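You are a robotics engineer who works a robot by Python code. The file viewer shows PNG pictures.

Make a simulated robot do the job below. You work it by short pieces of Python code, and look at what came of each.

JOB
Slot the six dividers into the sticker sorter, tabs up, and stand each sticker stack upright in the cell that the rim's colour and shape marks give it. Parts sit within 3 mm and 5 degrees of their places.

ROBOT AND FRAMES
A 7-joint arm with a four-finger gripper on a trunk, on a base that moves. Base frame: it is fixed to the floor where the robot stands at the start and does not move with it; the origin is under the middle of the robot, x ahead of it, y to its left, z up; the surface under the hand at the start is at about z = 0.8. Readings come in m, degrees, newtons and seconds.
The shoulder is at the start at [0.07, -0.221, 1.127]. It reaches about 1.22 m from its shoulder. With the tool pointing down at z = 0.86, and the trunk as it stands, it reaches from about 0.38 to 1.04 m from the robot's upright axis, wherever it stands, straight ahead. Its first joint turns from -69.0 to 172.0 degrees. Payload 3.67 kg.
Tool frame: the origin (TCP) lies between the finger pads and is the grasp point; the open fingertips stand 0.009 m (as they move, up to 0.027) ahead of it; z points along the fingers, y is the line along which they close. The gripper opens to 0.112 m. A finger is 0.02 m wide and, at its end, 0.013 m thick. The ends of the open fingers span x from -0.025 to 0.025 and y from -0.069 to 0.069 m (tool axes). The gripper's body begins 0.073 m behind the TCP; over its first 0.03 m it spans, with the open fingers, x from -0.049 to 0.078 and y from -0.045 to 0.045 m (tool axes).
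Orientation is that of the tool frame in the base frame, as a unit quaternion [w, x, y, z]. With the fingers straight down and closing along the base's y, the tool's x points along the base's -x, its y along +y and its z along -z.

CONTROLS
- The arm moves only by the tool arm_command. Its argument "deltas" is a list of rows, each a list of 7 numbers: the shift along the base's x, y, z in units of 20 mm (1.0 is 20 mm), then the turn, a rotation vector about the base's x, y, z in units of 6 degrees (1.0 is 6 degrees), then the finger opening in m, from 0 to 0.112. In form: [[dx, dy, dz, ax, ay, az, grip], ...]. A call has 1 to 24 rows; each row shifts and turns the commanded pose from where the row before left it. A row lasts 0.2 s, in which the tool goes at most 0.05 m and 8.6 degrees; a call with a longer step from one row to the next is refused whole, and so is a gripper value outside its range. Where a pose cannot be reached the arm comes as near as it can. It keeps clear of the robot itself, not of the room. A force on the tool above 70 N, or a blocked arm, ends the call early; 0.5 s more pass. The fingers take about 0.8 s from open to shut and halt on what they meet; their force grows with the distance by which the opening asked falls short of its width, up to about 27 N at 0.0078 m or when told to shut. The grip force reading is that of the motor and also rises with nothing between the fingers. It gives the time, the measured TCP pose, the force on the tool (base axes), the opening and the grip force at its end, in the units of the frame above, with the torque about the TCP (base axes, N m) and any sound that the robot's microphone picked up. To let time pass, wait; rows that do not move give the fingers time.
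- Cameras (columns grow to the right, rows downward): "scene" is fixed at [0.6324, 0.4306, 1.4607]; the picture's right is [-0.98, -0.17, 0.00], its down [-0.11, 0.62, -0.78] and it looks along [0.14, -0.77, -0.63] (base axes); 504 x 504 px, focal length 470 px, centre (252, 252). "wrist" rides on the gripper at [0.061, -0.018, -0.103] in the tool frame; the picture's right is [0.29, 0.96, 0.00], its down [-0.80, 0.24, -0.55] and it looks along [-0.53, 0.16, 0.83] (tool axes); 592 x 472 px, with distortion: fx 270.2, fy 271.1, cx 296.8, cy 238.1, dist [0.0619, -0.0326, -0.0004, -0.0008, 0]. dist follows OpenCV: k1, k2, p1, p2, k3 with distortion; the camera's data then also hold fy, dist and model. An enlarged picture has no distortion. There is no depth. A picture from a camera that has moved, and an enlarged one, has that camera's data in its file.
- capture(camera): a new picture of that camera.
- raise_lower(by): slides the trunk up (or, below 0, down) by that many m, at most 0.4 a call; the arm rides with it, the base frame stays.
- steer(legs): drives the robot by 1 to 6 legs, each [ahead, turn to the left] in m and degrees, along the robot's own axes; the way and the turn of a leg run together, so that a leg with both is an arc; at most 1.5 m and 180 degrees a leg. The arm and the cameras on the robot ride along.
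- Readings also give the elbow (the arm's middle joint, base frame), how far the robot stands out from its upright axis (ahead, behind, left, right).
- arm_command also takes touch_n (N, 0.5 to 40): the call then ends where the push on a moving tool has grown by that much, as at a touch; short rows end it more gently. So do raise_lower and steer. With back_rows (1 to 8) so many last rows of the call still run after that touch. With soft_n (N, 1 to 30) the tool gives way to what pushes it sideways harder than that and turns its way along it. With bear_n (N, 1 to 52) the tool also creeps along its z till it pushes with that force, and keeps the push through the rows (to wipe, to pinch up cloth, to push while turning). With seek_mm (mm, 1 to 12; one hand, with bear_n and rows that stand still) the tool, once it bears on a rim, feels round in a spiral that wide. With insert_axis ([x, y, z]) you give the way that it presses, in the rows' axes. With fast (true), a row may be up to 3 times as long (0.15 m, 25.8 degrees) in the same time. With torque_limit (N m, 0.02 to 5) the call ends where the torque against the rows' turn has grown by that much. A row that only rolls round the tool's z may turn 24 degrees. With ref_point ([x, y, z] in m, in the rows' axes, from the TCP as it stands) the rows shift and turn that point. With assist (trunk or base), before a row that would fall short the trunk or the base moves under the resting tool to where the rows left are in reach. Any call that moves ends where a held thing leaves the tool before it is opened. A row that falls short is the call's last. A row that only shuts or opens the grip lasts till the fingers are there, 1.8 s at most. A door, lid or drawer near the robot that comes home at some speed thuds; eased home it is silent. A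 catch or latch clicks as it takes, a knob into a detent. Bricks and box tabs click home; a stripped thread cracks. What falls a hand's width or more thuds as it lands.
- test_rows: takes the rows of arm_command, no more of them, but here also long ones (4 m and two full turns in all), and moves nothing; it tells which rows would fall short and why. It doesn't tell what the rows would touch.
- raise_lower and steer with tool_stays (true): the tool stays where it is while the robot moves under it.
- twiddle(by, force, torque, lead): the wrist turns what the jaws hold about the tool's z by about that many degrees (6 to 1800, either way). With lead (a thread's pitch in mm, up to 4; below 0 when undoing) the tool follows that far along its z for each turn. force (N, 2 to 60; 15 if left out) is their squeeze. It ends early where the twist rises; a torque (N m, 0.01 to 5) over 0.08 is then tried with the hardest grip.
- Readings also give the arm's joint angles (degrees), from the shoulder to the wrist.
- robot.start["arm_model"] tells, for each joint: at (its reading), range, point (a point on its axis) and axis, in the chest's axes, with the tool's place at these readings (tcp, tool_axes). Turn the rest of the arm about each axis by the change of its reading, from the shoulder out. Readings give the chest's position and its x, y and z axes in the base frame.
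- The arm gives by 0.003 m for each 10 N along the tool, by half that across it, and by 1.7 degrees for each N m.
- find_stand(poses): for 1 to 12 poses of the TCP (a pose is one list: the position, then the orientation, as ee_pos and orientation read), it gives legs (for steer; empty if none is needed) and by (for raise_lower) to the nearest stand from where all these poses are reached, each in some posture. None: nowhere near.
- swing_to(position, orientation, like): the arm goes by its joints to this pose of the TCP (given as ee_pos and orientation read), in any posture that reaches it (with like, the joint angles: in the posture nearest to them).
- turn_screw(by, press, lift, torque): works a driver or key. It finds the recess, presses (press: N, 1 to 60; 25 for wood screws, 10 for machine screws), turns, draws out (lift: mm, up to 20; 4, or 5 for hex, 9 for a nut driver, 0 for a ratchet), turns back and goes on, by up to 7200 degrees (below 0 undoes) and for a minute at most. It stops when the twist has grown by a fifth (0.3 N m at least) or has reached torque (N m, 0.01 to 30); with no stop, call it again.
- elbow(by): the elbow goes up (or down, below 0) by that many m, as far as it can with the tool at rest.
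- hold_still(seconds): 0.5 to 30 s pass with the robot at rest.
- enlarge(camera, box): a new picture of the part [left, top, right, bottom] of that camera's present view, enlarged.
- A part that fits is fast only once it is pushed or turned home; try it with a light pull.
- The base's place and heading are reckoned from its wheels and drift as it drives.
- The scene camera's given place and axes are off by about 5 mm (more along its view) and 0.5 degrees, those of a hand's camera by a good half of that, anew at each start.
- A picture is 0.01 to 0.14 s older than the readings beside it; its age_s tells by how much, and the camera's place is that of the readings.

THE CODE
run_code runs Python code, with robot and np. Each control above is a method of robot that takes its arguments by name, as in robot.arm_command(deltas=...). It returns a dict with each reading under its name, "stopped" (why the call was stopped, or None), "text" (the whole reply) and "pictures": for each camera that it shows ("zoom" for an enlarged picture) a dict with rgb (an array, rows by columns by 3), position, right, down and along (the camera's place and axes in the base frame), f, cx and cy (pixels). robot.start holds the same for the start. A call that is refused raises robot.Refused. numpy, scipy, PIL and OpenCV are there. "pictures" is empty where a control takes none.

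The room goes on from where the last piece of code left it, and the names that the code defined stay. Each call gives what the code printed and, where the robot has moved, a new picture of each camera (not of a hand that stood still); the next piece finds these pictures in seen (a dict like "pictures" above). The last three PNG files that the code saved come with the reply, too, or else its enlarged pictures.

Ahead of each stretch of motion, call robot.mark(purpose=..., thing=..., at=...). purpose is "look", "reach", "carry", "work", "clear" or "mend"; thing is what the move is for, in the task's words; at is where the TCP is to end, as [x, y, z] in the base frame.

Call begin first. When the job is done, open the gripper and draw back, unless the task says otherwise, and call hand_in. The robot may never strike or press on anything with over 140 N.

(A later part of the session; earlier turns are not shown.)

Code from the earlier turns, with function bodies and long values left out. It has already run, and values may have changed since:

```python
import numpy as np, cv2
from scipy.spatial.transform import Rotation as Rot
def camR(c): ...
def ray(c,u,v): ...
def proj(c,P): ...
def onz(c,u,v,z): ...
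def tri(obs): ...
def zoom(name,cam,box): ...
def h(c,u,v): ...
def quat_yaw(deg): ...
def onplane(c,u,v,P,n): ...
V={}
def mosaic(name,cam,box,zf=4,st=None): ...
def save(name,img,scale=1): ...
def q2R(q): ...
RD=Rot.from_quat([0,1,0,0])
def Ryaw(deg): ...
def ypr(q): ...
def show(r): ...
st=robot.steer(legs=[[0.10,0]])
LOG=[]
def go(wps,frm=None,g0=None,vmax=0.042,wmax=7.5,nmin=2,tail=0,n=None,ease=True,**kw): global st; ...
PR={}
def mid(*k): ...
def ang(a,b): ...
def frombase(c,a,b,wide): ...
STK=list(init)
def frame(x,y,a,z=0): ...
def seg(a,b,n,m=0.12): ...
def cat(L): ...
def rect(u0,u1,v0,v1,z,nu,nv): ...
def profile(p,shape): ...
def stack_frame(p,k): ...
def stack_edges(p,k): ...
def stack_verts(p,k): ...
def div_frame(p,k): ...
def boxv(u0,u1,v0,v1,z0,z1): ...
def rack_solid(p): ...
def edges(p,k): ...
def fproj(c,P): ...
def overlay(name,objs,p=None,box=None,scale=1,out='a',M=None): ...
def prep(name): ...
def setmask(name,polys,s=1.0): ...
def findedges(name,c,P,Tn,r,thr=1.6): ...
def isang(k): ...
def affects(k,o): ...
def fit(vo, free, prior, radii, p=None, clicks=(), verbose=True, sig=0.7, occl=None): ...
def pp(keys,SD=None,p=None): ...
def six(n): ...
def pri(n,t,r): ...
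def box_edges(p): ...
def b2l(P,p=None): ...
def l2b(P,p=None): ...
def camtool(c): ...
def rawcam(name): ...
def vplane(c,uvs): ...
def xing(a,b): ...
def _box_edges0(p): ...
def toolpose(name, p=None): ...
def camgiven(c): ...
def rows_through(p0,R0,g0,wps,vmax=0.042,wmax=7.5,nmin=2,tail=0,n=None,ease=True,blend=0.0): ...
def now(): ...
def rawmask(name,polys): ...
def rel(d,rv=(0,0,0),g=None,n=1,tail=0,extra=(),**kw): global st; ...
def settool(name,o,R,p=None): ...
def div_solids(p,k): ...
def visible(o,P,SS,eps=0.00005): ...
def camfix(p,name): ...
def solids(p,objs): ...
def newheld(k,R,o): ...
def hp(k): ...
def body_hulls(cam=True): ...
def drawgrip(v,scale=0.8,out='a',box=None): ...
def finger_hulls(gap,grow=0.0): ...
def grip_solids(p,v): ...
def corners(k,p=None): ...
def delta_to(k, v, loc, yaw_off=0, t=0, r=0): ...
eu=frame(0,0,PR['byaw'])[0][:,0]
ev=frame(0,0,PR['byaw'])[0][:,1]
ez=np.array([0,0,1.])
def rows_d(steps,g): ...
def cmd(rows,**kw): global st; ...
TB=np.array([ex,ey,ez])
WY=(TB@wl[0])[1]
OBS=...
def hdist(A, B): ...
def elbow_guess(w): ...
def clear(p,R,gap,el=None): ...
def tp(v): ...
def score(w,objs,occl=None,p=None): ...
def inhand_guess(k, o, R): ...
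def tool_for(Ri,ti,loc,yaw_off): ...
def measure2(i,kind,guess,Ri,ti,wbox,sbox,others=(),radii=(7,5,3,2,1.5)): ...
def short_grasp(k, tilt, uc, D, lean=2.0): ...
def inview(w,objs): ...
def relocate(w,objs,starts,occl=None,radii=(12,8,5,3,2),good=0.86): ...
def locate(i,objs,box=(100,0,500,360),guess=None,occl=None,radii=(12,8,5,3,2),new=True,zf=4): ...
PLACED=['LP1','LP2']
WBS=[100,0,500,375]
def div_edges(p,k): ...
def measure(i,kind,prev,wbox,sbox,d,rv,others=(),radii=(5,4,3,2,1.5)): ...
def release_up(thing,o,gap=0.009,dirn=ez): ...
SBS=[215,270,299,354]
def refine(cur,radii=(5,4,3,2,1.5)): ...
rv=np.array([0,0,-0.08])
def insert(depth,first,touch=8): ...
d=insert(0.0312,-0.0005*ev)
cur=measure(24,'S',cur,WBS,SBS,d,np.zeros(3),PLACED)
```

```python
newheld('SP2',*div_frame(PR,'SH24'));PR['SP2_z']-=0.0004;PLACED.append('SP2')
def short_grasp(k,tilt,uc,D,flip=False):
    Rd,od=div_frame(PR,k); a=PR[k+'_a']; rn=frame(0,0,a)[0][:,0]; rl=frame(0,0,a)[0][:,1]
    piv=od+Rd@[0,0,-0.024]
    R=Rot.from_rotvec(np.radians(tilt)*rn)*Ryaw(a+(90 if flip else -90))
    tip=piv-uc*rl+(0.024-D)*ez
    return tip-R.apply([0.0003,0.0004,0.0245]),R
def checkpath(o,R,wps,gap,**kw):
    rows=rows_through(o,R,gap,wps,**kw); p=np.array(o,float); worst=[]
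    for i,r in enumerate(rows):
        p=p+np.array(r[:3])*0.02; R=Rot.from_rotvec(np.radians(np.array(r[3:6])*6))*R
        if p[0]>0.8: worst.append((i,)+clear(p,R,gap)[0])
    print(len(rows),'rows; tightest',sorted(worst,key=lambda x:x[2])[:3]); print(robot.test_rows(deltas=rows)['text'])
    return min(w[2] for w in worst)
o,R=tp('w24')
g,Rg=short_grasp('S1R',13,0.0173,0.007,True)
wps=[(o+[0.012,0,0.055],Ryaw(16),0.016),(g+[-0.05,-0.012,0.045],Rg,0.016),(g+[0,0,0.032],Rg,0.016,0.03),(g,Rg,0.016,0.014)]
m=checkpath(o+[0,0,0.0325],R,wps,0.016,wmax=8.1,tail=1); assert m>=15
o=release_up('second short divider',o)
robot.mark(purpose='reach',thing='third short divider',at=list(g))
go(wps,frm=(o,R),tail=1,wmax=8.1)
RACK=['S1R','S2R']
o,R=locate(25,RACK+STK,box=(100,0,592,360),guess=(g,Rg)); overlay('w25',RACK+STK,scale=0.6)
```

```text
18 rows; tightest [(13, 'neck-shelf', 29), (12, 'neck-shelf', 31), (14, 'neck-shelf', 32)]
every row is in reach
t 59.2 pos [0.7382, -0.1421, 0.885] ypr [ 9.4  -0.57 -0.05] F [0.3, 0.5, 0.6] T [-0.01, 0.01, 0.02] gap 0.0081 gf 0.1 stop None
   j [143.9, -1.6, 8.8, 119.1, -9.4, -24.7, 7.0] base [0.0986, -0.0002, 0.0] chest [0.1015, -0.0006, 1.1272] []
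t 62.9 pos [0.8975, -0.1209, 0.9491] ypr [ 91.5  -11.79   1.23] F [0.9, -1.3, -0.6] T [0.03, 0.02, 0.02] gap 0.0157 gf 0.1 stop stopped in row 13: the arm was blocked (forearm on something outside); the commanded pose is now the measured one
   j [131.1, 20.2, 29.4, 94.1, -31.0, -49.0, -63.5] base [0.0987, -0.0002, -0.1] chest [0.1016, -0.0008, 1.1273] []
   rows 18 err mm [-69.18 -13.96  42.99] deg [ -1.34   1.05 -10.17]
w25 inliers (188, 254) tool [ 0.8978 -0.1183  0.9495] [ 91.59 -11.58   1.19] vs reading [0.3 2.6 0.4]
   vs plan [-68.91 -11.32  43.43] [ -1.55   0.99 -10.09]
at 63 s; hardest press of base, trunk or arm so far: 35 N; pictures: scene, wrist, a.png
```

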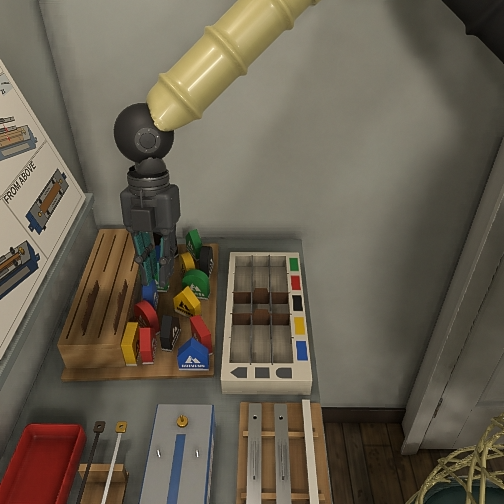

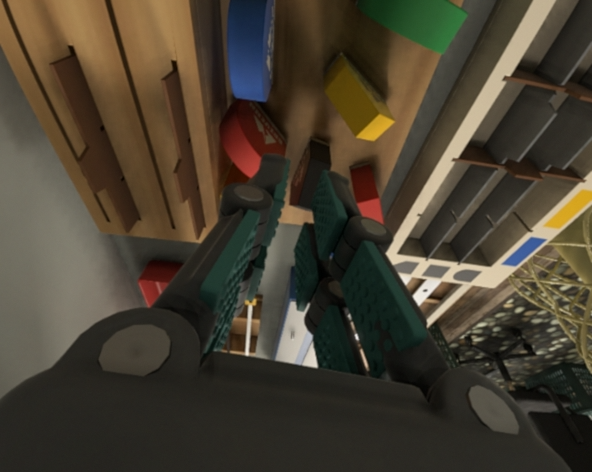

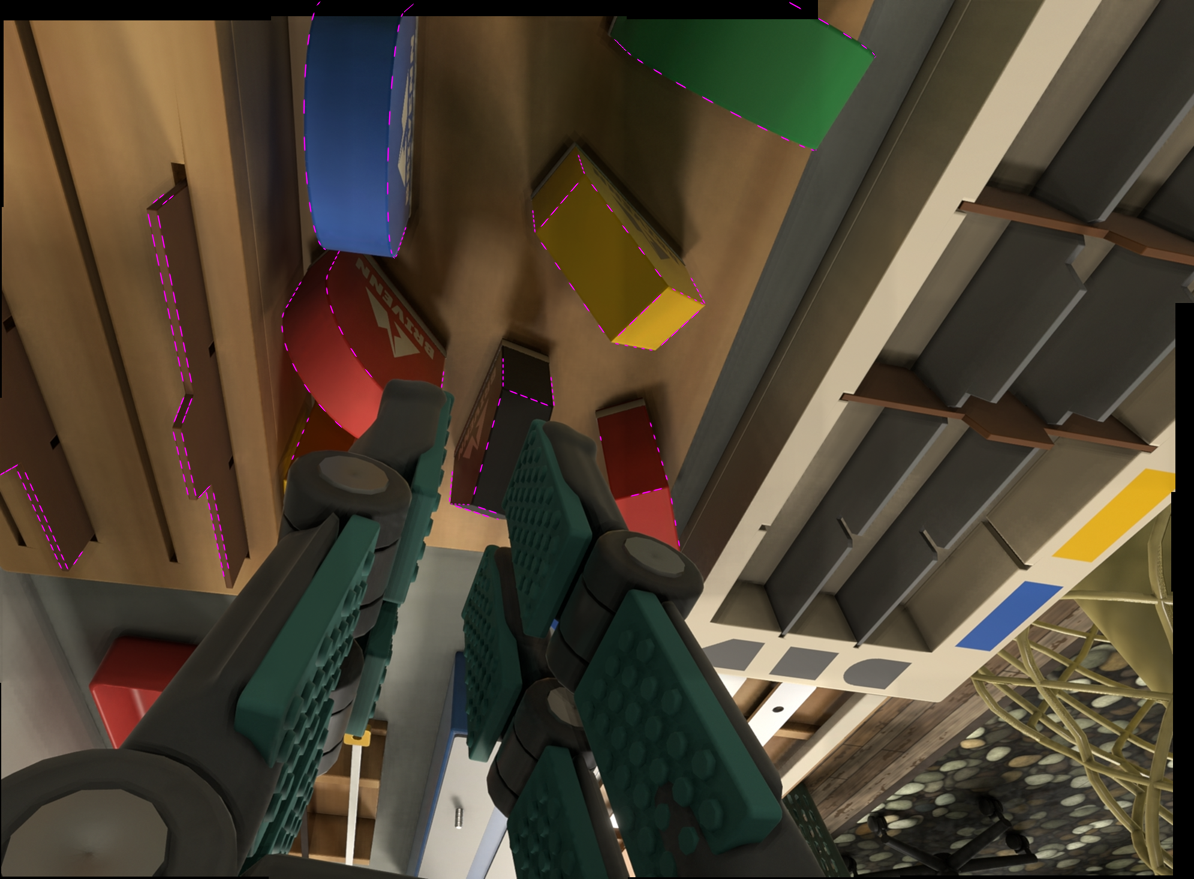

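```python
print(st['text']); el=np.array(st['elbow']); print('elbow in table frame',TB@el,'side wall at',WY)
for L in LOG: print(L['time_s'],np.round(L['ee_pos'],3),ypr(L['orientation']).round(0),L['elbow'],round((TB@np.array(L['elbow']))[1]-WY,3),L['joint angles'])
zoom('e','scene',[200,0,504,200])
```

```text
time_s: 62.9
ee_pos: [0.8975, -0.1209, 0.9491]
orientation: [-0.064, 0.713, -0.693, -0.081]
ft_force: [0.9, -1.3, -0.6]
torque: [0.03, 0.02, 0.02]
finger_gap: 0.0157
gripper_force: 0.1
joint angles: [131.1, 20.2, 29.4, 94.1, -31.0, -49.0, -63.5]
elbow: [0.5651, -0.383, 1.4288]
joints allow a turn about the tool's z of: [210.0, -130.0]
the forearm leant on something, up to 37 N
trunk travel left (down, up): [-0.575, 0.265]
robot x, y, heading: [0.0987, -0.0002, -0.1]
stands out: [0.871, 0.28, 0.3, 0.476]
chest position: [0.1016, -0.0008, 1.1273]
chest axes: [[1.0, -0.0027, -0.0002], [0.0027, 1.0, 0.0004], [0.0002, -0.0004, 1.0]]
hardest press of base, trunk or arm so far: 35 N
stops so far: 1
stopped in row 13: the arm was blocked (forearm on something outside); the commanded pose is now the measured one
elbow in table frame [ 0.495  -0.4702  1.4288] side wall at -0.5558323732284113
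3.3 [ 0.849 -0.171  1.051] [-42.  -0.  -0.] [0.4581, -0.1161, 1.5463] 0.366 [149.8, -12.3, -5.2, 100.6, 17.0, -50.9, 32.7]
5.7 [ 0.99  -0.165  0.986] [-78.   0.   0.] [0.5717, -0.109, 1.4418] 0.355 [132.3, -13.2, -10.7, 78.2, 20.4, -56.3, 68.8]
7.2 [ 1.007 -0.16   0.902] [-78.  -0.  -0.] [0.6066, -0.1106, 1.3888] 0.348 [125.1, -13.3, -10.8, 75.2, 20.7, -52.4, 69.6]
8.5 [ 1.004 -0.16   0.901] [-78.  -0.   0.] [0.6035, -0.1069, 1.3924] 0.352 [125.3, -13.2, -10.7, 75.8, 20.7, -51.9, 69.5]
11.7 [ 0.707 -0.178  0.887] [-81.  -0.  -0.] [0.4839, -0.1253, 1.5333] 0.353 [146.4, -10.8, -0.8, 123.3, 22.7, -24.8, 64.9]
12.6 [ 0.706 -0.177  0.882] [-81.   0.   0.] [0.4899, -0.1287, 1.5295] 0.349 [145.8, -10.4, -0.7, 123.6, 22.9, -23.4, 64.7]
13.3 [ 0.709 -0.177  0.88 ] [-81.   0.   0.] [0.4861, -0.1296, 1.5277] 0.349 [145.6, -10.4, -0.7, 123.4, 22.9, -23.5, 64.6]
15.1 [ 0.709 -0.178  0.872] [-81.  -0.  -0.] [0.497, -0.1316, 1.5237] 0.345 [144.8, -10.3, -0.7, 123.3, 23.0, -22.7, 64.5]
17.4 [ 0.708 -0.177  0.852] [-80.   0.   0.] [0.5108, -0.1335, 1.5122] 0.341 [142.4, -9.9, -0.4, 123.1, 23.4, -20.5, 64.2]
18.6 [ 0.708 -0.176  0.884] [-81.  -0.   0.] [0.4864, -0.1287, 1.5316] 0.349 [146.1, -10.5, -0.7, 123.6, 23.2, -23.4, 64.4]
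22.1 [ 1.054 -0.148  0.932] [-78.   4.   2.] [0.6229, -0.1433, 1.377] 0.313 [122.8, -9.4, -8.0, 65.5, 18.9, -57.5, 71.5]
23.2 [ 1.053 -0.148  0.899] [-78.   4.   2.] [0.6274, -0.1427, 1.3608] 0.313 [121.1, -9.3, -7.9, 66.1, 19.1, -55.2, 71.2]
24.2 [ 1.053 -0.148  0.899] [-78.   4.   3.] [0.6302, -0.1408, 1.3617] 0.314 [121.3, -9.3, -7.7, 66.6, 19.2, -54.4, 70.9]
27.6 [ 0.742 -0.169  0.884] [-80.   4.   0.] [0.5039, -0.1506, 1.5218] 0.325 [144.0, -8.0, -0.7, 118.8, 24.1, -26.8, 62.6]
28.4 [ 0.745 -0.172  0.879] [-81.   4.   0.] [0.5079, -0.1511, 1.5186] 0.324 [143.4, -8.0, -0.8, 118.5, 24.2, -26.7, 62.7]
31.2 [ 0.744 -0.17   0.85 ] [-81.   4.   0.] [0.5311, -0.1584, 1.501] 0.313 [140.3, -7.2, -0.4, 118.2, 24.7, -23.7, 62.1]
32.9 [ 0.744 -0.17   0.878] [-81.   4.   0.] [0.5081, -0.1502, 1.5159] 0.325 [143.4, -7.9, -0.8, 118.5, 24.4, -26.7, 62.6]
36.0 [ 0.999 -0.26   0.9  ] [-78.   0.   0.] [0.6133, -0.1781, 1.4] 0.28 [125.6, -5.6, -12.0, 77.2, 17.2, -50.4, 64.5]
36.8 [ 0.999 -0.261  0.901] [-78.   0.   0.] [0.613, -0.1779, 1.3997] 0.28 [125.7, -5.6, -12.0, 77.1, 17.1, -50.6, 64.4]
40.9 [ 0.749 -0.198  0.882] [9. 0. 0.] [0.5121, -0.25, 1.5198] 0.226 [143.1, 3.2, 5.3, 117.9, -13.2, -26.1, 4.8]
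41.6 [ 0.75  -0.198  0.881] [9. 0. 0.] [0.5112, -0.2488, 1.5181] 0.227 [142.9, 3.2, 5.2, 117.9, -13.2, -25.9, 4.8]
42.1 [ 0.749 -0.198  0.881] [9. 0. 0.] [0.5141, -0.2479, 1.5202] 0.227 [142.9, 3.1, 5.2, 117.9, -13.2, -25.9, 4.8]
44.7 [ 0.749 -0.197  0.85 ] [ 9.  0. -0.] [0.5341, -0.2416, 1.4985] 0.23 [139.8, 2.5, 4.9, 117.6, -13.3, -23.2, 5.0]
46.0 [ 0.748 -0.199  0.882] [10.  0. -0.] [0.5117, -0.2439, 1.5207] 0.232 [143.1, 3.1, 5.2, 117.9, -13.2, -26.2, 4.3]
49.5 [ 1.048 -0.25   0.901] [-78.  -0.   0.] [0.6345, -0.1723, 1.3555] 0.282 [120.6, -6.2, -13.1, 66.3, 16.9, -56.2, 66.7]
50.3 [ 1.049 -0.25   0.901] [-78.  -0.   0.] [0.6345, -0.1723, 1.3555] 0.282 [120.6, -6.2, -13.1, 66.3, 16.9, -56.3, 66.7]
54.4 [ 0.738 -0.142  0.884] [ 9. -1. -0.] [0.5074, -0.2044, 1.5277] 0.271 [143.7, -1.5, 8.7, 118.8, -9.7, -24.9, 7.0]
55.1 [ 0.738 -0.143  0.882] [ 9. -1. -0.] [0.5104, -0.2036, 1.5233] 0.272 [143.5, -1.6, 8.7, 119.0, -9.7, -24.4, 7.1]
57.9 [ 0.738 -0.142  0.852] [ 9. -0. -0.] [0.5279, -0.1952, 1.5054] 0.277 [140.5, -2.2, 8.2, 118.7, -9.8, -21.7, 7.2]
59.2 [ 0.738 -0.142  0.885] [ 9. -1. -0.] [0.507, -0.2034, 1.5256] 0.272 [143.9, -1.6, 8.8, 119.1, -9.4, -24.7, 7.0]
62.9 [ 0.898 -0.121  0.949] [ 92. -12.   1.] [0.5651, -0.383, 1.4288] 0.086 [131.1, 20.2, 29.4, 94.1, -31.0, -49.0, -63.5]
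at 63 s; hardest press of base, trunk or arm so far: 35 N; pictures: 501_zoom.png
```

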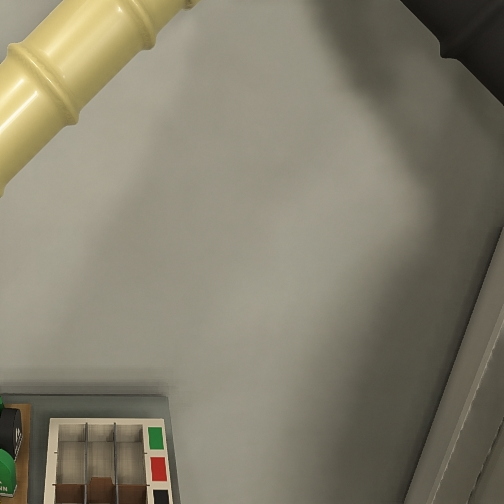

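```python
AM=robot.start['arm_model']; AP=np.array(AM['point']);AX=np.array(AM['axis']);AX/=np.linalg.norm(AX,axis=1)[:,None];Q0=np.array(AM['at']); CH=np.array([0.1015,-0.0007,1.127]); RCH=Rot.from_euler('z',0.12,degrees=True).as_matrix()
def fk(q):
    R=RCH.copy();t=CH.copy();pts=[];axs=[]
    for i in range(7):
        pts.append(R@AP[i]+t);axs.append(R@AX[i]); Ri=Rot.from_rotvec(AX[i]*np.radians(q[i]-Q0[i])).as_matrix()
        t=t+R@(AP[i]-Ri@AP[i]);R=R@Ri
    p=R@np.array(AM['tcp'])+t; Rt=R@np.array(AM['tool_axes']).T
    J=np.array([np.r_[np.cross(a,p-c),a] for a,c in zip(axs,pts)]).T
    return p,Rot.from_matrix(Rt),J,np.array(pts)
def simik(q,wps,Wt=np.ones(7),kq=0,qn=None,N=25):
    q=np.array(q,float);out=[]
    for pg,Rg in wps:
        p0,R0,_,_=fk(q); rv=(Rg*R0.inv()).as_rotvec()
        for a in np.linspace(0,1,N+1)[1:]:
            p,R,J,pts=fk(q); e=np.r_[p0+a*(pg-p0)-p,(Rot.from_rotvec(a*rv)*R0*R.inv()).as_rotvec()]
            Wi=np.diag(1/Wt); Jp=Wi@J.T@np.linalg.inv(J@Wi@J.T); q=q+np.degrees(Jp@e)
            out.append((q.copy(),fk(q)[3][3]))
    return out
for i in range(1,len(LOG)):
    A,B=LOG[i-1],LOG[i]
    if np.linalg.norm(np.array(A['ee_pos'])-B['ee_pos'])<0.1: continue
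    pB,RB,_,ptsB=fk(B['joint angles']); s=simik(A['joint angles'],[(pB,RB)])[-1]
    print(B['time_s'],'pred elbow',s[1].round(3),'real',ptsB[3].round(3),B['elbow'],'dq',(s[0]-B['joint angles']).round(1))
```

```text
5.7 pred elbow [ 0.57  -0.081  1.433] real [ 0.571 -0.109  1.442] [0.5717, -0.109, 1.4418] dq [-0.8 -3.4 -4.8  0.   6.6 -1.5 -4.1]
11.7 pred elbow [ 0.484 -0.113  1.53 ] real [ 0.485 -0.124  1.532] [0.4839, -0.1253, 1.5333] dq [-0.  -1.3 -0.8  0.   3.4 -0.6 -3.1]
22.1 pred elbow [ 0.623 -0.141  1.375] real [ 0.623 -0.141  1.375] [0.6229, -0.1433, 1.377] dq [ 0.   0.   0.1  0.1 -0.1  0.   0. ]
27.6 pred elbow [ 0.504 -0.151  1.523] real [ 0.504 -0.149  1.522] [0.5039, -0.1506, 1.5218] dq [ 0.   0.2  0.1  0.  -0.5  0.1  0.4]
36.0 pred elbow [ 0.614 -0.178  1.4  ] real [ 0.614 -0.178  1.4  ] [0.6133, -0.1781, 1.4] dq [ 0.   0.   0.1  0.  -0.1  0.   0.1]
40.9 pred elbow [ 0.513 -0.25   1.52 ] real [ 0.513 -0.247  1.521] [0.5121, -0.25, 1.5198] dq [-0.   0.4  0.3  0.  -0.9 -0.1  0.8]
49.5 pred elbow [ 0.635 -0.171  1.36 ] real [ 0.636 -0.173  1.36 ] [0.6345, -0.1723, 1.3555] dq [-0.  -0.3 -0.4  0.1  0.6 -0.1 -0.3]
54.4 pred elbow [ 0.509 -0.205  1.524] real [ 0.508 -0.202  1.525] [0.5074, -0.2044, 1.5277] dq [-0.   0.4  0.2  0.  -1.  -0.1  0.9]
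62.9 pred elbow [ 0.567 -0.398  1.418] real [ 0.565 -0.383  1.428] [0.5651, -0.383, 1.4288] dq [-1.1  1.8  2.4  0.  -3.5 -1.2  2.4]
at 63 s; hardest press of base, trunk or arm so far: 35 N; pictures: none, as the robot has not moved
```

```python
def swivel_to(q,dz):
    q=np.array(q,float);p0,R0,J,pts=fk(q);z0=pts[3][2]
    for _ in range(600):
        p,R,J,pts=fk(q); n=np.linalg.svd(J)[2][-1]; g=fk(q+n*0.01)[3][3][2]-pts[3][2]
        if pts[3][2]-z0>=dz or abs(g)<1e-7: break
        q=q+n*0.3*np.sign(g); p,R,J,pts=fk(q); q=q+np.degrees(np.linalg.pinv(J)@np.r_[p0-p,(R0*R.inv()).as_rotvec()])
    return q
def armclear(q):
    p,R,J,pts=fk(q); el=pts[3]; w=pts[5]; out=clear(p,R,0.016,el)
    for b,B in OBS.items():
        out.append(('elbow-'+b,round((hdist(el[None],B)-0.09)*1000)))
        out.append(('fore2-'+b,round((hdist(np.array([el,el+(w-el)*0.5]),B)-0.07)*1000)))
    return sorted(out,key=lambda x:x[1])[0]
LIM=np.array(AM['range'])
def simcheck(q,wps,verbose=True,N=8):
    s=simik(q,[(np.array(w[0],float),w[1]) for w in wps],N=N); cl=[armclear(x[0]) for x in s[1::2]]; Qs=np.array([x[0] for x in s])
    worst=min(cl,key=lambda x:x[1]); jm=np.minimum(Qs-LIM[:,0],LIM[:,1]-Qs).min(0)
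    if verbose: print('  tightest',worst,'elbow y',round(min(x[1][1] for x in s),3),round(max(x[1][1] for x in s),3),'joint margin',jm.min().round(1),'j',jm.argmin()+1,'end',Qs[-1].round(0))
    return Qs[-1],worst[1],jm.min()
o,R=tp('w25')
g1,Rg1=short_grasp('S1R',13,0.0173,0.007,True); g2,Rg2=short_grasp('S2R',15,0.017,0.007,True)
Ri,ti=inhand_guess('S1R',g1,Rg1); h1,Rh1=tool_for(Ri,ti,[0,-0.084,0.004],-90); print(h1,(Rh1*RD.inv()).as_euler('ZYX',degrees=True))
Ri,ti=inhand_guess('S2R',g2,Rg2); h2,Rh2=tool_for(Ri,ti,[0,0.084,0.004],-90)
for dz in (0.04,0.05,0.056):
    q=swivel_to(st['joint angles'],dz); print(dz,fk(q)[3][3])
    for w in ([(g1+[0,0,0.035],Rg1),(g1,Rg1)],[(g1+[0,0,0.04],Rg1),(g1+[-0.07,-0.03,0.045],Rg1),(h1+[0,0,0.04],Rh1),(h1,Rh1)],[(g2+[-0.09,-0.03,0.045],Rg2),(g2+[0,0,0.033],Rg2),(g2,Rg2)],[(g2+[0,0,0.02],Rg2),(g2+[-0.11,-0.025,0.035],Rg2),(h2+[0,0,0.04],Rh2),(h2,Rh2)]):
        q=simcheck(q,w)[0]
```

```text
[ 0.7184 -0.2589  0.89  ] [  9.4767 -13.      -0.    ]
0.04 [ 0.5569 -0.3053  1.4684]
  tightest ('neck-shelf', 28) elbow y -0.307 -0.304 joint margin 33.7 j 2 end [125.  11.  21.  81. -14. -50. -88.]
  tightest ('neck-shelf', 27) elbow y -0.341 -0.246 joint margin 15.1 j 4 end [148.   4.  -4. 129.  17.  -7. -31.]
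  tightest ('elbow-sidewall', 25) elbow y -0.353 -0.272 joint margin 18.8 j 4 end [120.  11.  26.  70. -15. -56. -88.]
  tightest ('elbow-sidewall', 27) elbow y -0.35 -0.124 joint margin 12.1 j 4 end [150.  -9.  11. 132.  23.  -2. -18.]
0.05 [ 0.5537 -0.273   1.4782]
  tightest ('neck-shelf', 28) elbow y -0.277 -0.274 joint margin 29.8 j 2 end [127.   7.  17.  81.  -6. -49. -93.]
  tightest ('neck-shelf', 27) elbow y -0.308 -0.229 joint margin 15.1 j 4 end [148.   3.  -5. 129.  27.  -7. -41.]
  tightest ('neck-shelf', 31) elbow y -0.319 -0.257 joint margin 18.8 j 4 end [121.   8.  20.  70.  -7. -55. -93.]
  tightest ('neck-shelf', 35) elbow y -0.317 -0.113 joint margin 11.7 j 2 end [150. -10.  11. 132.  34.  -2. -28.]
0.056 [ 0.5509 -0.2435  1.4842]
  tightest ('neck-shelf', 28) elbow y -0.25 -0.245 joint margin 26.3 j 2 end [127.   4.  12.  81.   1. -49. -98.]
  tightest ('neck-shelf', 27) elbow y -0.278 -0.213 joint margin 15.1 j 4 end [148.   2.  -5. 129.  36.  -8. -49.]
  tightest ('neck-shelf', 31) elbow y -0.289 -0.243 joint margin 18.8 j 4 end [122.   4.  15.  70.  -0. -55. -97.]
  tightest ('neck-shelf', 35) elbow y -0.287 -0.1 joint margin 10.2 j 2 end [150. -10.  11. 132.  43.  -3. -37.]
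at 63 s; hardest press of base, trunk or arm so far: 35 N; pictures: none, as the robot has not moved
```

```python
robot.mark(purpose='mend',thing='bring the elbow away from the side wall',at=list(o))
st=robot.elbow(by=0.052); show(st); print(st['elbow'])
q=np.array(st['joint angles']); o_,R_=now(); print((o_-camgiven(V['w25'])[0])*1000)
g,Rg=g1,Rg1
wps=[(g+[-0.012,-0.003,0.038],Rg,0.016,0.03),(g+[0,0,0.028],Rg,0.016,0.02),(g,Rg,0.016,0.013)]
_,m,jm=simcheck(q,wps); assert m>=15 and st['elbow'][1]>-0.31
robot.mark(purpose='reach',thing='third short divider',at=list(g))
go(wps,frm=(o,R),tail=1); print(st['elbow'])
o,R=locate(26,RACK+STK,box=(100,0,592,360),guess=(g,Rg)); overlay('w26',RACK+STK,scale=0.6)
```

```text
t 64.1 pos [0.8974, -0.12, 0.9488] ypr [ 91.5  -11.79   1.23] F [-0.1, 0.7, -0.1] T [-0.03, -0.01, 0.0] gap 0.0157 gf 0.0 stop None
   j [136.4, 6.9, 13.6, 94.1, -3.5, -44.3, -83.9] base [0.0986, -0.0002, 0.0] chest [0.1016, -0.0002, 1.1279] []
[0.5524, -0.2767, 1.4794]
[ 0.2662  1.3355 -0.7594]
  tightest ('neck-shelf', 28) elbow y -0.282 -0.276 joint margin 30.1 j 2 end [127.   7.  17.  81.  -6. -49. -93.]
t 66.1 pos [0.9669, -0.1093, 0.907] ypr [101.58 -13.23   0.13] F [1.1, -1.3, 0.0] T [0.0, -0.03, 0.0] gap 0.0157 gf 0.1 stop None
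   j [126.5, 7.2, 16.7, 80.9, -6.0, -49.3, -93.0] base [0.0986, -0.0002, 0.0] chest [0.1004, -0.0, 1.1268] []
   rows 8 err mm [ 0.22 -2.36  0.89] deg [ 0.2   0.17 -0.32]
[0.6056, -0.2749, 1.4052]
w26 inliers (199, 286) tool [ 0.9675 -0.1063  0.9062] [101.62 -13.19   0.19] vs reading [ 0.6  3.  -0.8]
   vs plan [0.84 0.63 0.11] [ 0.15  0.22 -0.27]
at 66 s; hardest press of base, trunk or arm so far: 35 N; pictures: scene, wrist, a.png
```

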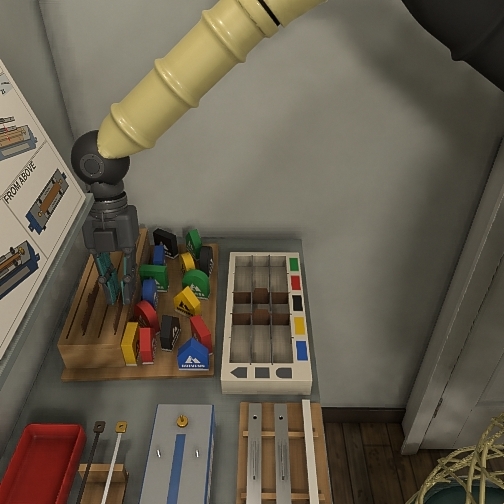

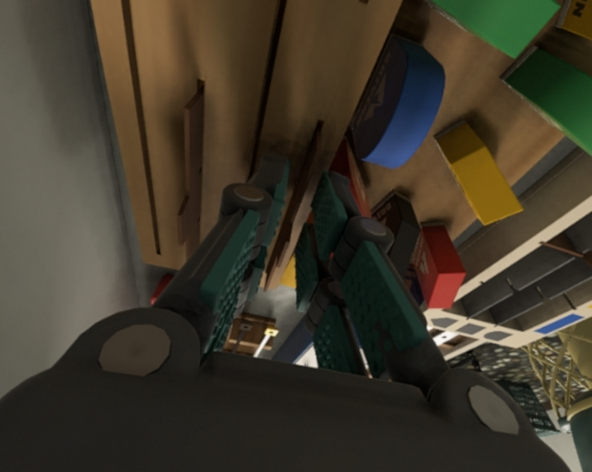

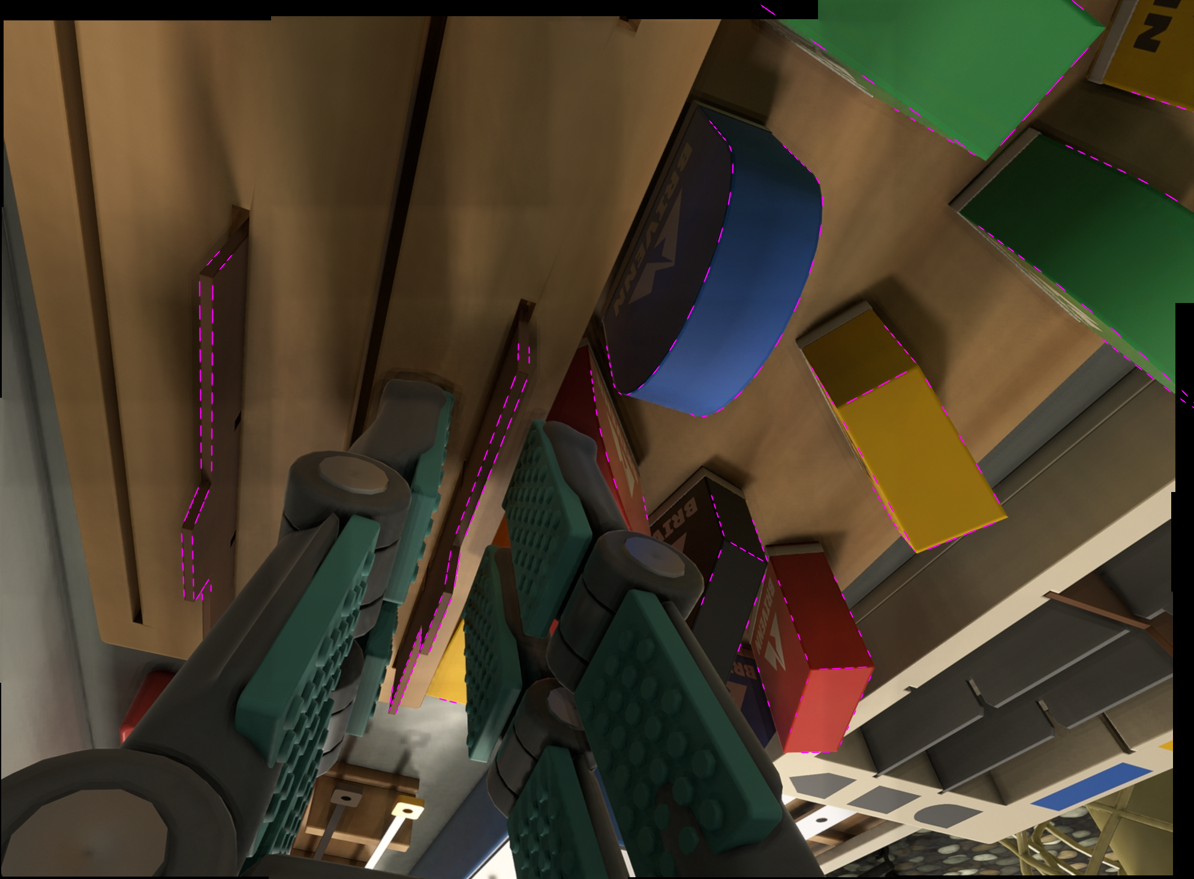

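```python
d=(g-o)*[1,1,0]
cmd(rows_d([d],0.010)+[[0,0,0,0,0,0,0.0]]*2)
assert 0.001<st['finger_gap']<0.003
o=o+d
Ri,ti=inhand_guess('S1R',o,R); hov,Rg=tool_for(Ri,ti,[0,-0.084,0.0035],-90); print(hov,(Rg*RD.inv()).as_euler('ZYX',degrees=True),b2l(hov)*1000)
wps=[(o+ez*0.017,R,0.0,0.009),(o+ez*0.036+[-0.012,-0.008,0],R,0.0,0.024),(o+[-0.05,-0.035,0.042],R,0.0),(hov+[0.012,0.006,0.046],Rg,0.0),(hov+[0,0,0.02],Rg,0.0,0.025),(hov,Rg,0.0,0.012)]
_,m,jm=simcheck(st['joint angles'],wps); assert m>=15
robot.mark(purpose='carry',thing='third short divider',at=list(hov-[0,0,0.032]))
go(wps,frm=(o,R),tail=1,wmax=8.1); print(st['elbow'])
SBS=[215,235,299,319]; WBS=[150,0,592,375]
cur=measure2(27,'S',(hov,Rg),Ri,ti,WBS,SBS,PLACED); refine(cur)
overlay('s27',['box','SH27']+PLACED,box=(60,100,500,320),scale=3.2,out='b');overlay('w27',['box','SH27']+PLACED,scale=0.7)
```

```text
t 67.0 pos [0.9667, -0.1096, 0.9069] ypr [102.01 -13.4    0.06] F [0.3, 0.1, 1.0] T [0.02, -0.06, -0.04] gap 0.002 gf 22.8 stop None
   j [126.5, 7.3, 16.8, 81.0, -6.1, -49.3, -93.3] base [0.0986, -0.0002, 0.0] chest [0.1003, -0.0, 1.1268] []
[ 0.7184 -0.2589  0.8897] [  9.4767 -13.1958   0.    ] [-22.5172 -84.4     50.5545]
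  tightest ('neck-shelf', 32) elbow y -0.309 -0.221 joint margin 15.1 j 4 end [148.   3.  -4. 129.  26.  -7. -41.]
t 71.3 pos [0.716, -0.2621, 0.8872] ypr [  9.97 -13.22  -0.35] F [0.5, -0.2, 0.6] T [0.0, 0.0, 0.03] gap 0.002 gf 23.0 stop None
   j [147.8, 3.3, -4.3, 129.0, 24.5, -6.5, -39.5] base [0.0986, -0.0002, 0.0] chest [0.1003, -0.0002, 1.1269] []
   rows 21 err mm [-2.43 -3.19 -2.46] deg [-0.33 -0.08  0.41]
[0.4775, -0.2571, 1.5508]
w27 inliers (478, 546) tool [ 0.7178 -0.2604  0.8889] [  9.97 -13.03  -0.37] vs reading [1.8 1.7 1.7]
   vs plan [-0.64 -1.48 -0.76] [-0.38  0.11  0.41]
w27 558 med 0.31 in1 0.92 | s27 569 med 0.23 in1 0.91 | 
in-hand change [-0.9545 -0.0561 -0.5606] [-0.17 -0.03  0.04]
SH27_x=740.66(0.05)  SH27_y=-256.15(0.12)  SH27_z=872.55(0.11)  SH27_a=-80.12(0.13)  SH27_t=-0.20(0.09)  SH27_r=-0.14(0.10)
[[-56.17 -85.84   3.57]
 [ 55.77 -85.05   3.31]
 [-56.1  -85.73  33.57]
 [ 55.84 -84.95  33.31]]
w27 560 med 0.26 in1 0.96 | s27 557 med 0.24 in1 0.92 | 
in hand [-18.9815   0.349   21.1642] normal in tool [ 0.0005 -1.      0.003 ]
[[-56.17 -85.86   3.55]
 [ 55.78 -85.03   3.32]
 [-56.1  -85.77  33.55]
 [ 55.84 -84.94  33.32]]
at 71 s; hardest press of base, trunk or arm so far: 35 N; pictures: scene, wrist, b.png, a.png
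```

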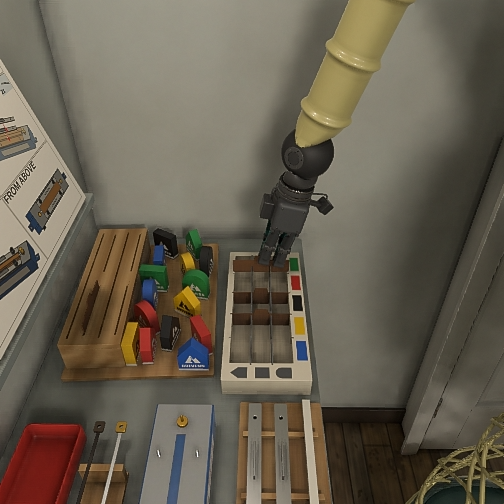

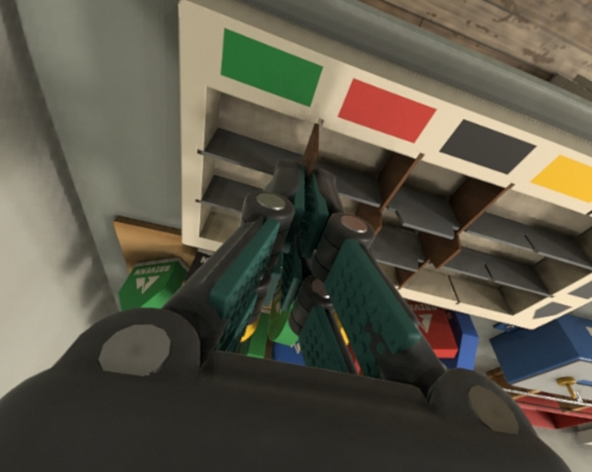

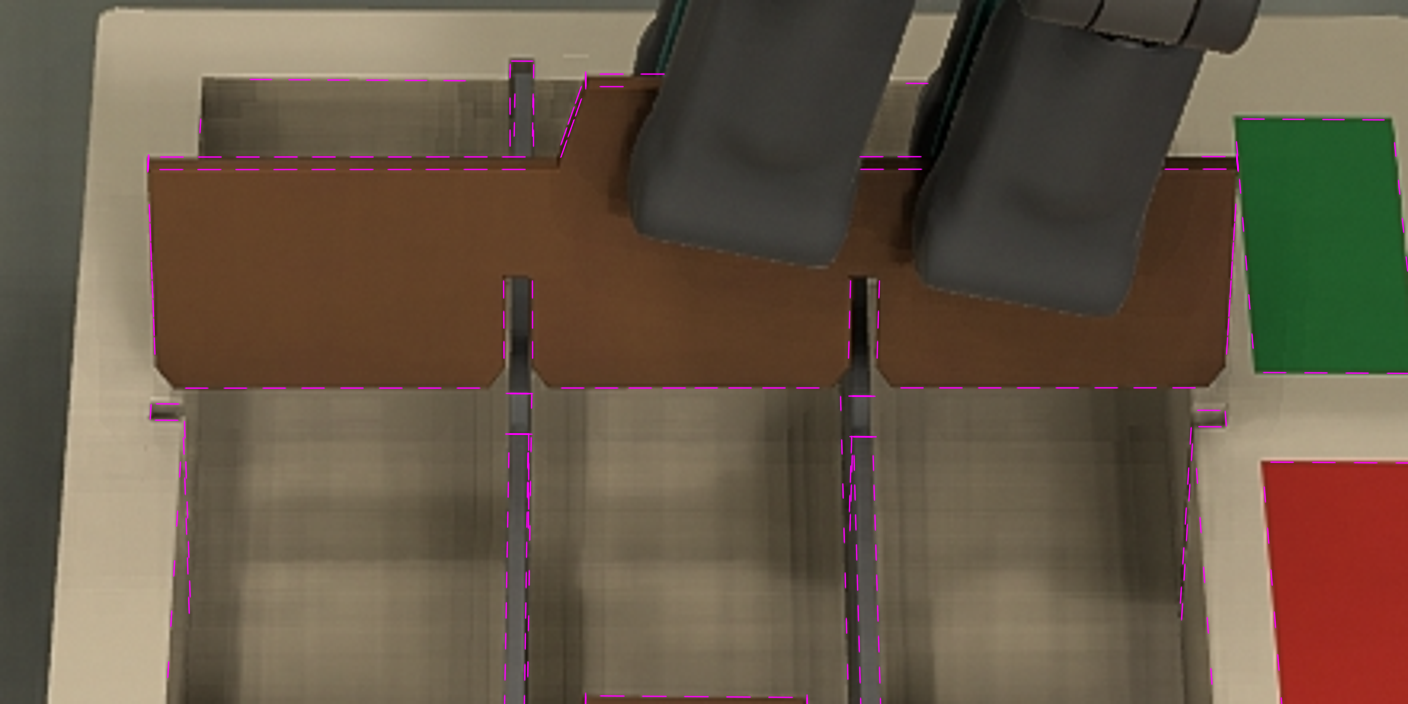

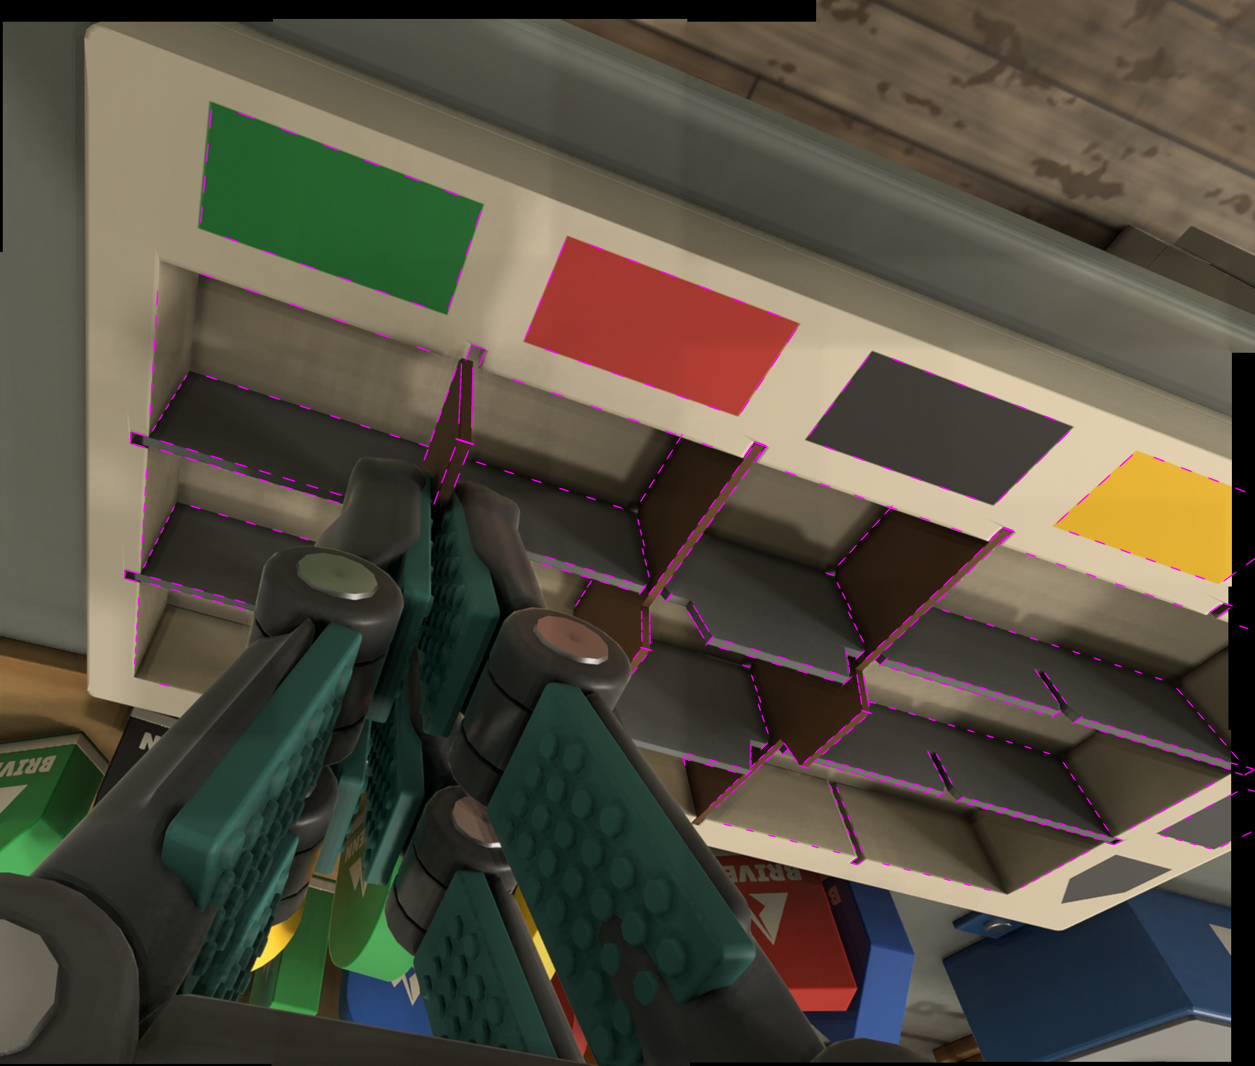

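```python
k=cur[1]; d,rv=delta_to(k,cur[0],[0,-0.084,0.0012],yaw_off=-90,t=PR[k+'_t'],r=PR[k+'_r']); print(np.array([eu,ev,ez])@d*1000,rv)
rel(d,rv,n=1,tail=2)
cur=measure(28,'S',cur,WBS,SBS,d,rv,PLACED); refine(cur,(2,1.5))
overlay('w28',['box','SH28']+PLACED,box=(560,420,800,760),scale=3)
```

```text
[ 0.1936  1.6202 -2.236 ] [ 0.     -0.     -0.4242]
t 72.0 pos [0.7169, -0.2613, 0.8863] ypr [  9.39 -13.23  -0.28] F [-0.1, 0.6, 0.0] T [0.02, -0.01, -0.01] gap 0.002 gf 22.8 stop None
   j [147.6, 3.1, -4.1, 129.0, 24.8, -6.2, -39.1] base [0.0986, -0.0002, 0.0] chest [0.1, -0.0001, 1.1269] []
w28 556 med 0.27 in1 0.94 | s28 549 med 0.24 in1 0.92 | 
(497, 540) moved (u,v,z) [ 0.7355  1.006  -2.9272] [ 0.068 -0.064 -0.489] asked [ 0.1936  1.6202 -2.236 ]
in-hand change [-0.0184 -0.0214  0.2095] [-0.02  0.    0.04] y 0.32763516756693023
[[-55.3  -84.51   0.38]
 [ 56.64 -84.7    0.29]
 [-55.28 -84.45  30.38]
 [ 56.66 -84.65  30.29]]
w28 555 med 0.25 in1 0.95 | s28 549 med 0.23 in1 0.92 | 
in hand [-19.0016   0.2838  21.4091] normal in tool [ 0.002  -1.      0.0035]
[[-55.31 -84.5    0.38]
 [ 56.63 -84.77   0.23]
 [-55.27 -84.46  30.38]
 [ 56.67 -84.73  30.23]]
at 72 s; hardest press of base, trunk or arm so far: 35 N; pictures: scene, wrist, a.png
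```

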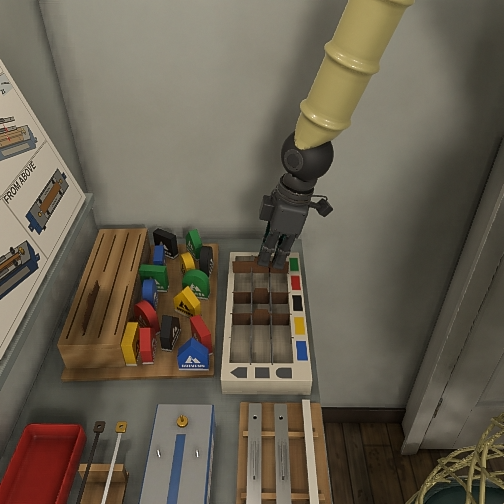

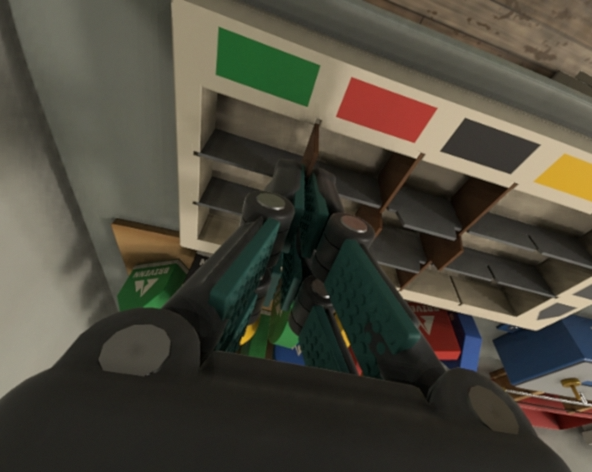

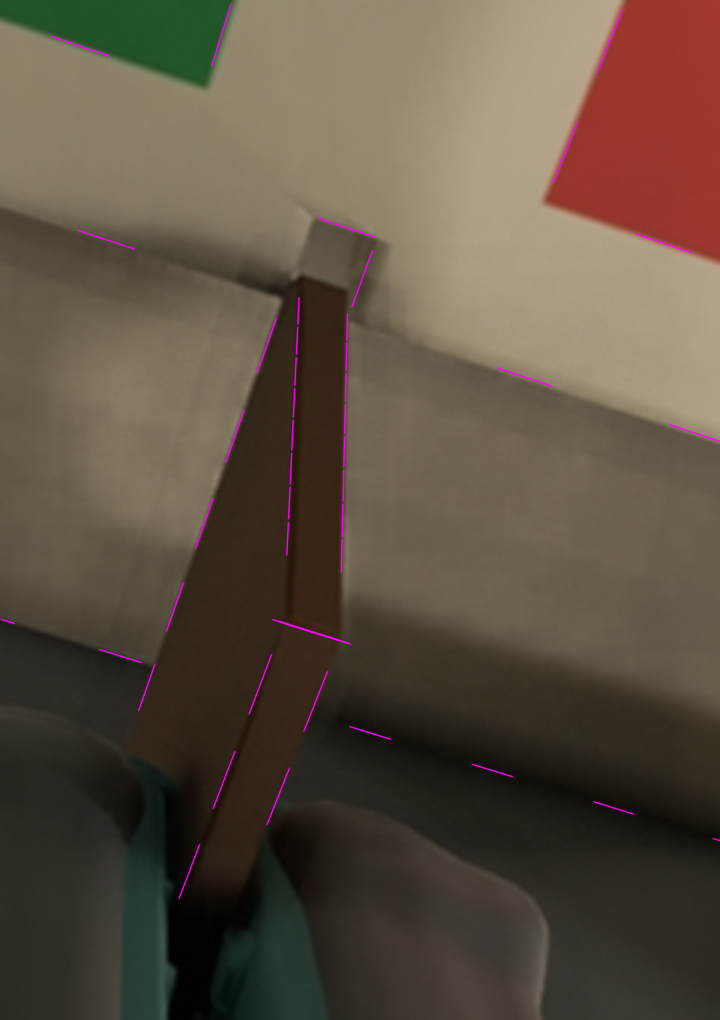

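```python
robot.mark(purpose='work',thing='slot the third short divider',at=list(toolpose('w28')[0]-[0,0,0.03]))
d=insert(0.0316,0.00055*ev-0.0006*eu)
cur=measure(29,'S',cur,WBS,SBS,d+0.00055*ev-0.0006*eu,np.zeros(3),PLACED); refine(cur,(3,2,1.5))
overlay('s29',['box','SH29']+PLACED,box=(60,100,500,320),scale=3.2,out='b')
```

```text
t 74.9 pos [0.716, -0.26, 0.8565] ypr [  9.26 -13.35  -0.16] F [-1.0, 0.3, 4.0] T [0.01, -0.03, -0.01] gap 0.002 gf 22.9 stop None
   j [144.1, 4.9, -3.1, 128.7, 24.3, -2.5, -39.3] base [0.0986, -0.0002, 0.0] chest [0.1, -0.0001, 1.127] []
down 0.029799999999999938
w29 444 med 0.3 in1 0.88 | s29 529 med 0.24 in1 0.94 | 
(384, 446) moved (u,v,z) [ -1.1071   0.5498 -30.0074] [ 0.022 -0.074 -0.01 ] asked [ -0.6    0.55 -29.8 ]
in-hand change [0.1917 0.0425 0.1042] [ 0.01  0.07 -0.07] y 0.3262377417170883
[[-56.56 -83.97 -29.75]
 [ 55.39 -84.13 -29.88]
 [-56.52 -83.92   0.25]
 [ 55.42 -84.09   0.12]]
w29 444 med 0.28 in1 0.91 | s29 528 med 0.24 in1 0.94 | 
in hand [-18.7961   0.3311  21.4863] normal in tool [ 0.0005 -1.      0.0027]
[[-56.56 -84.02 -29.75]
 [ 55.39 -84.15 -29.92]
 [-56.51 -83.95   0.25]
 [ 55.43 -84.08   0.08]]
at 75 s; hardest press of base, trunk or arm so far: 35 N; pictures: scene, wrist, b.png
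```

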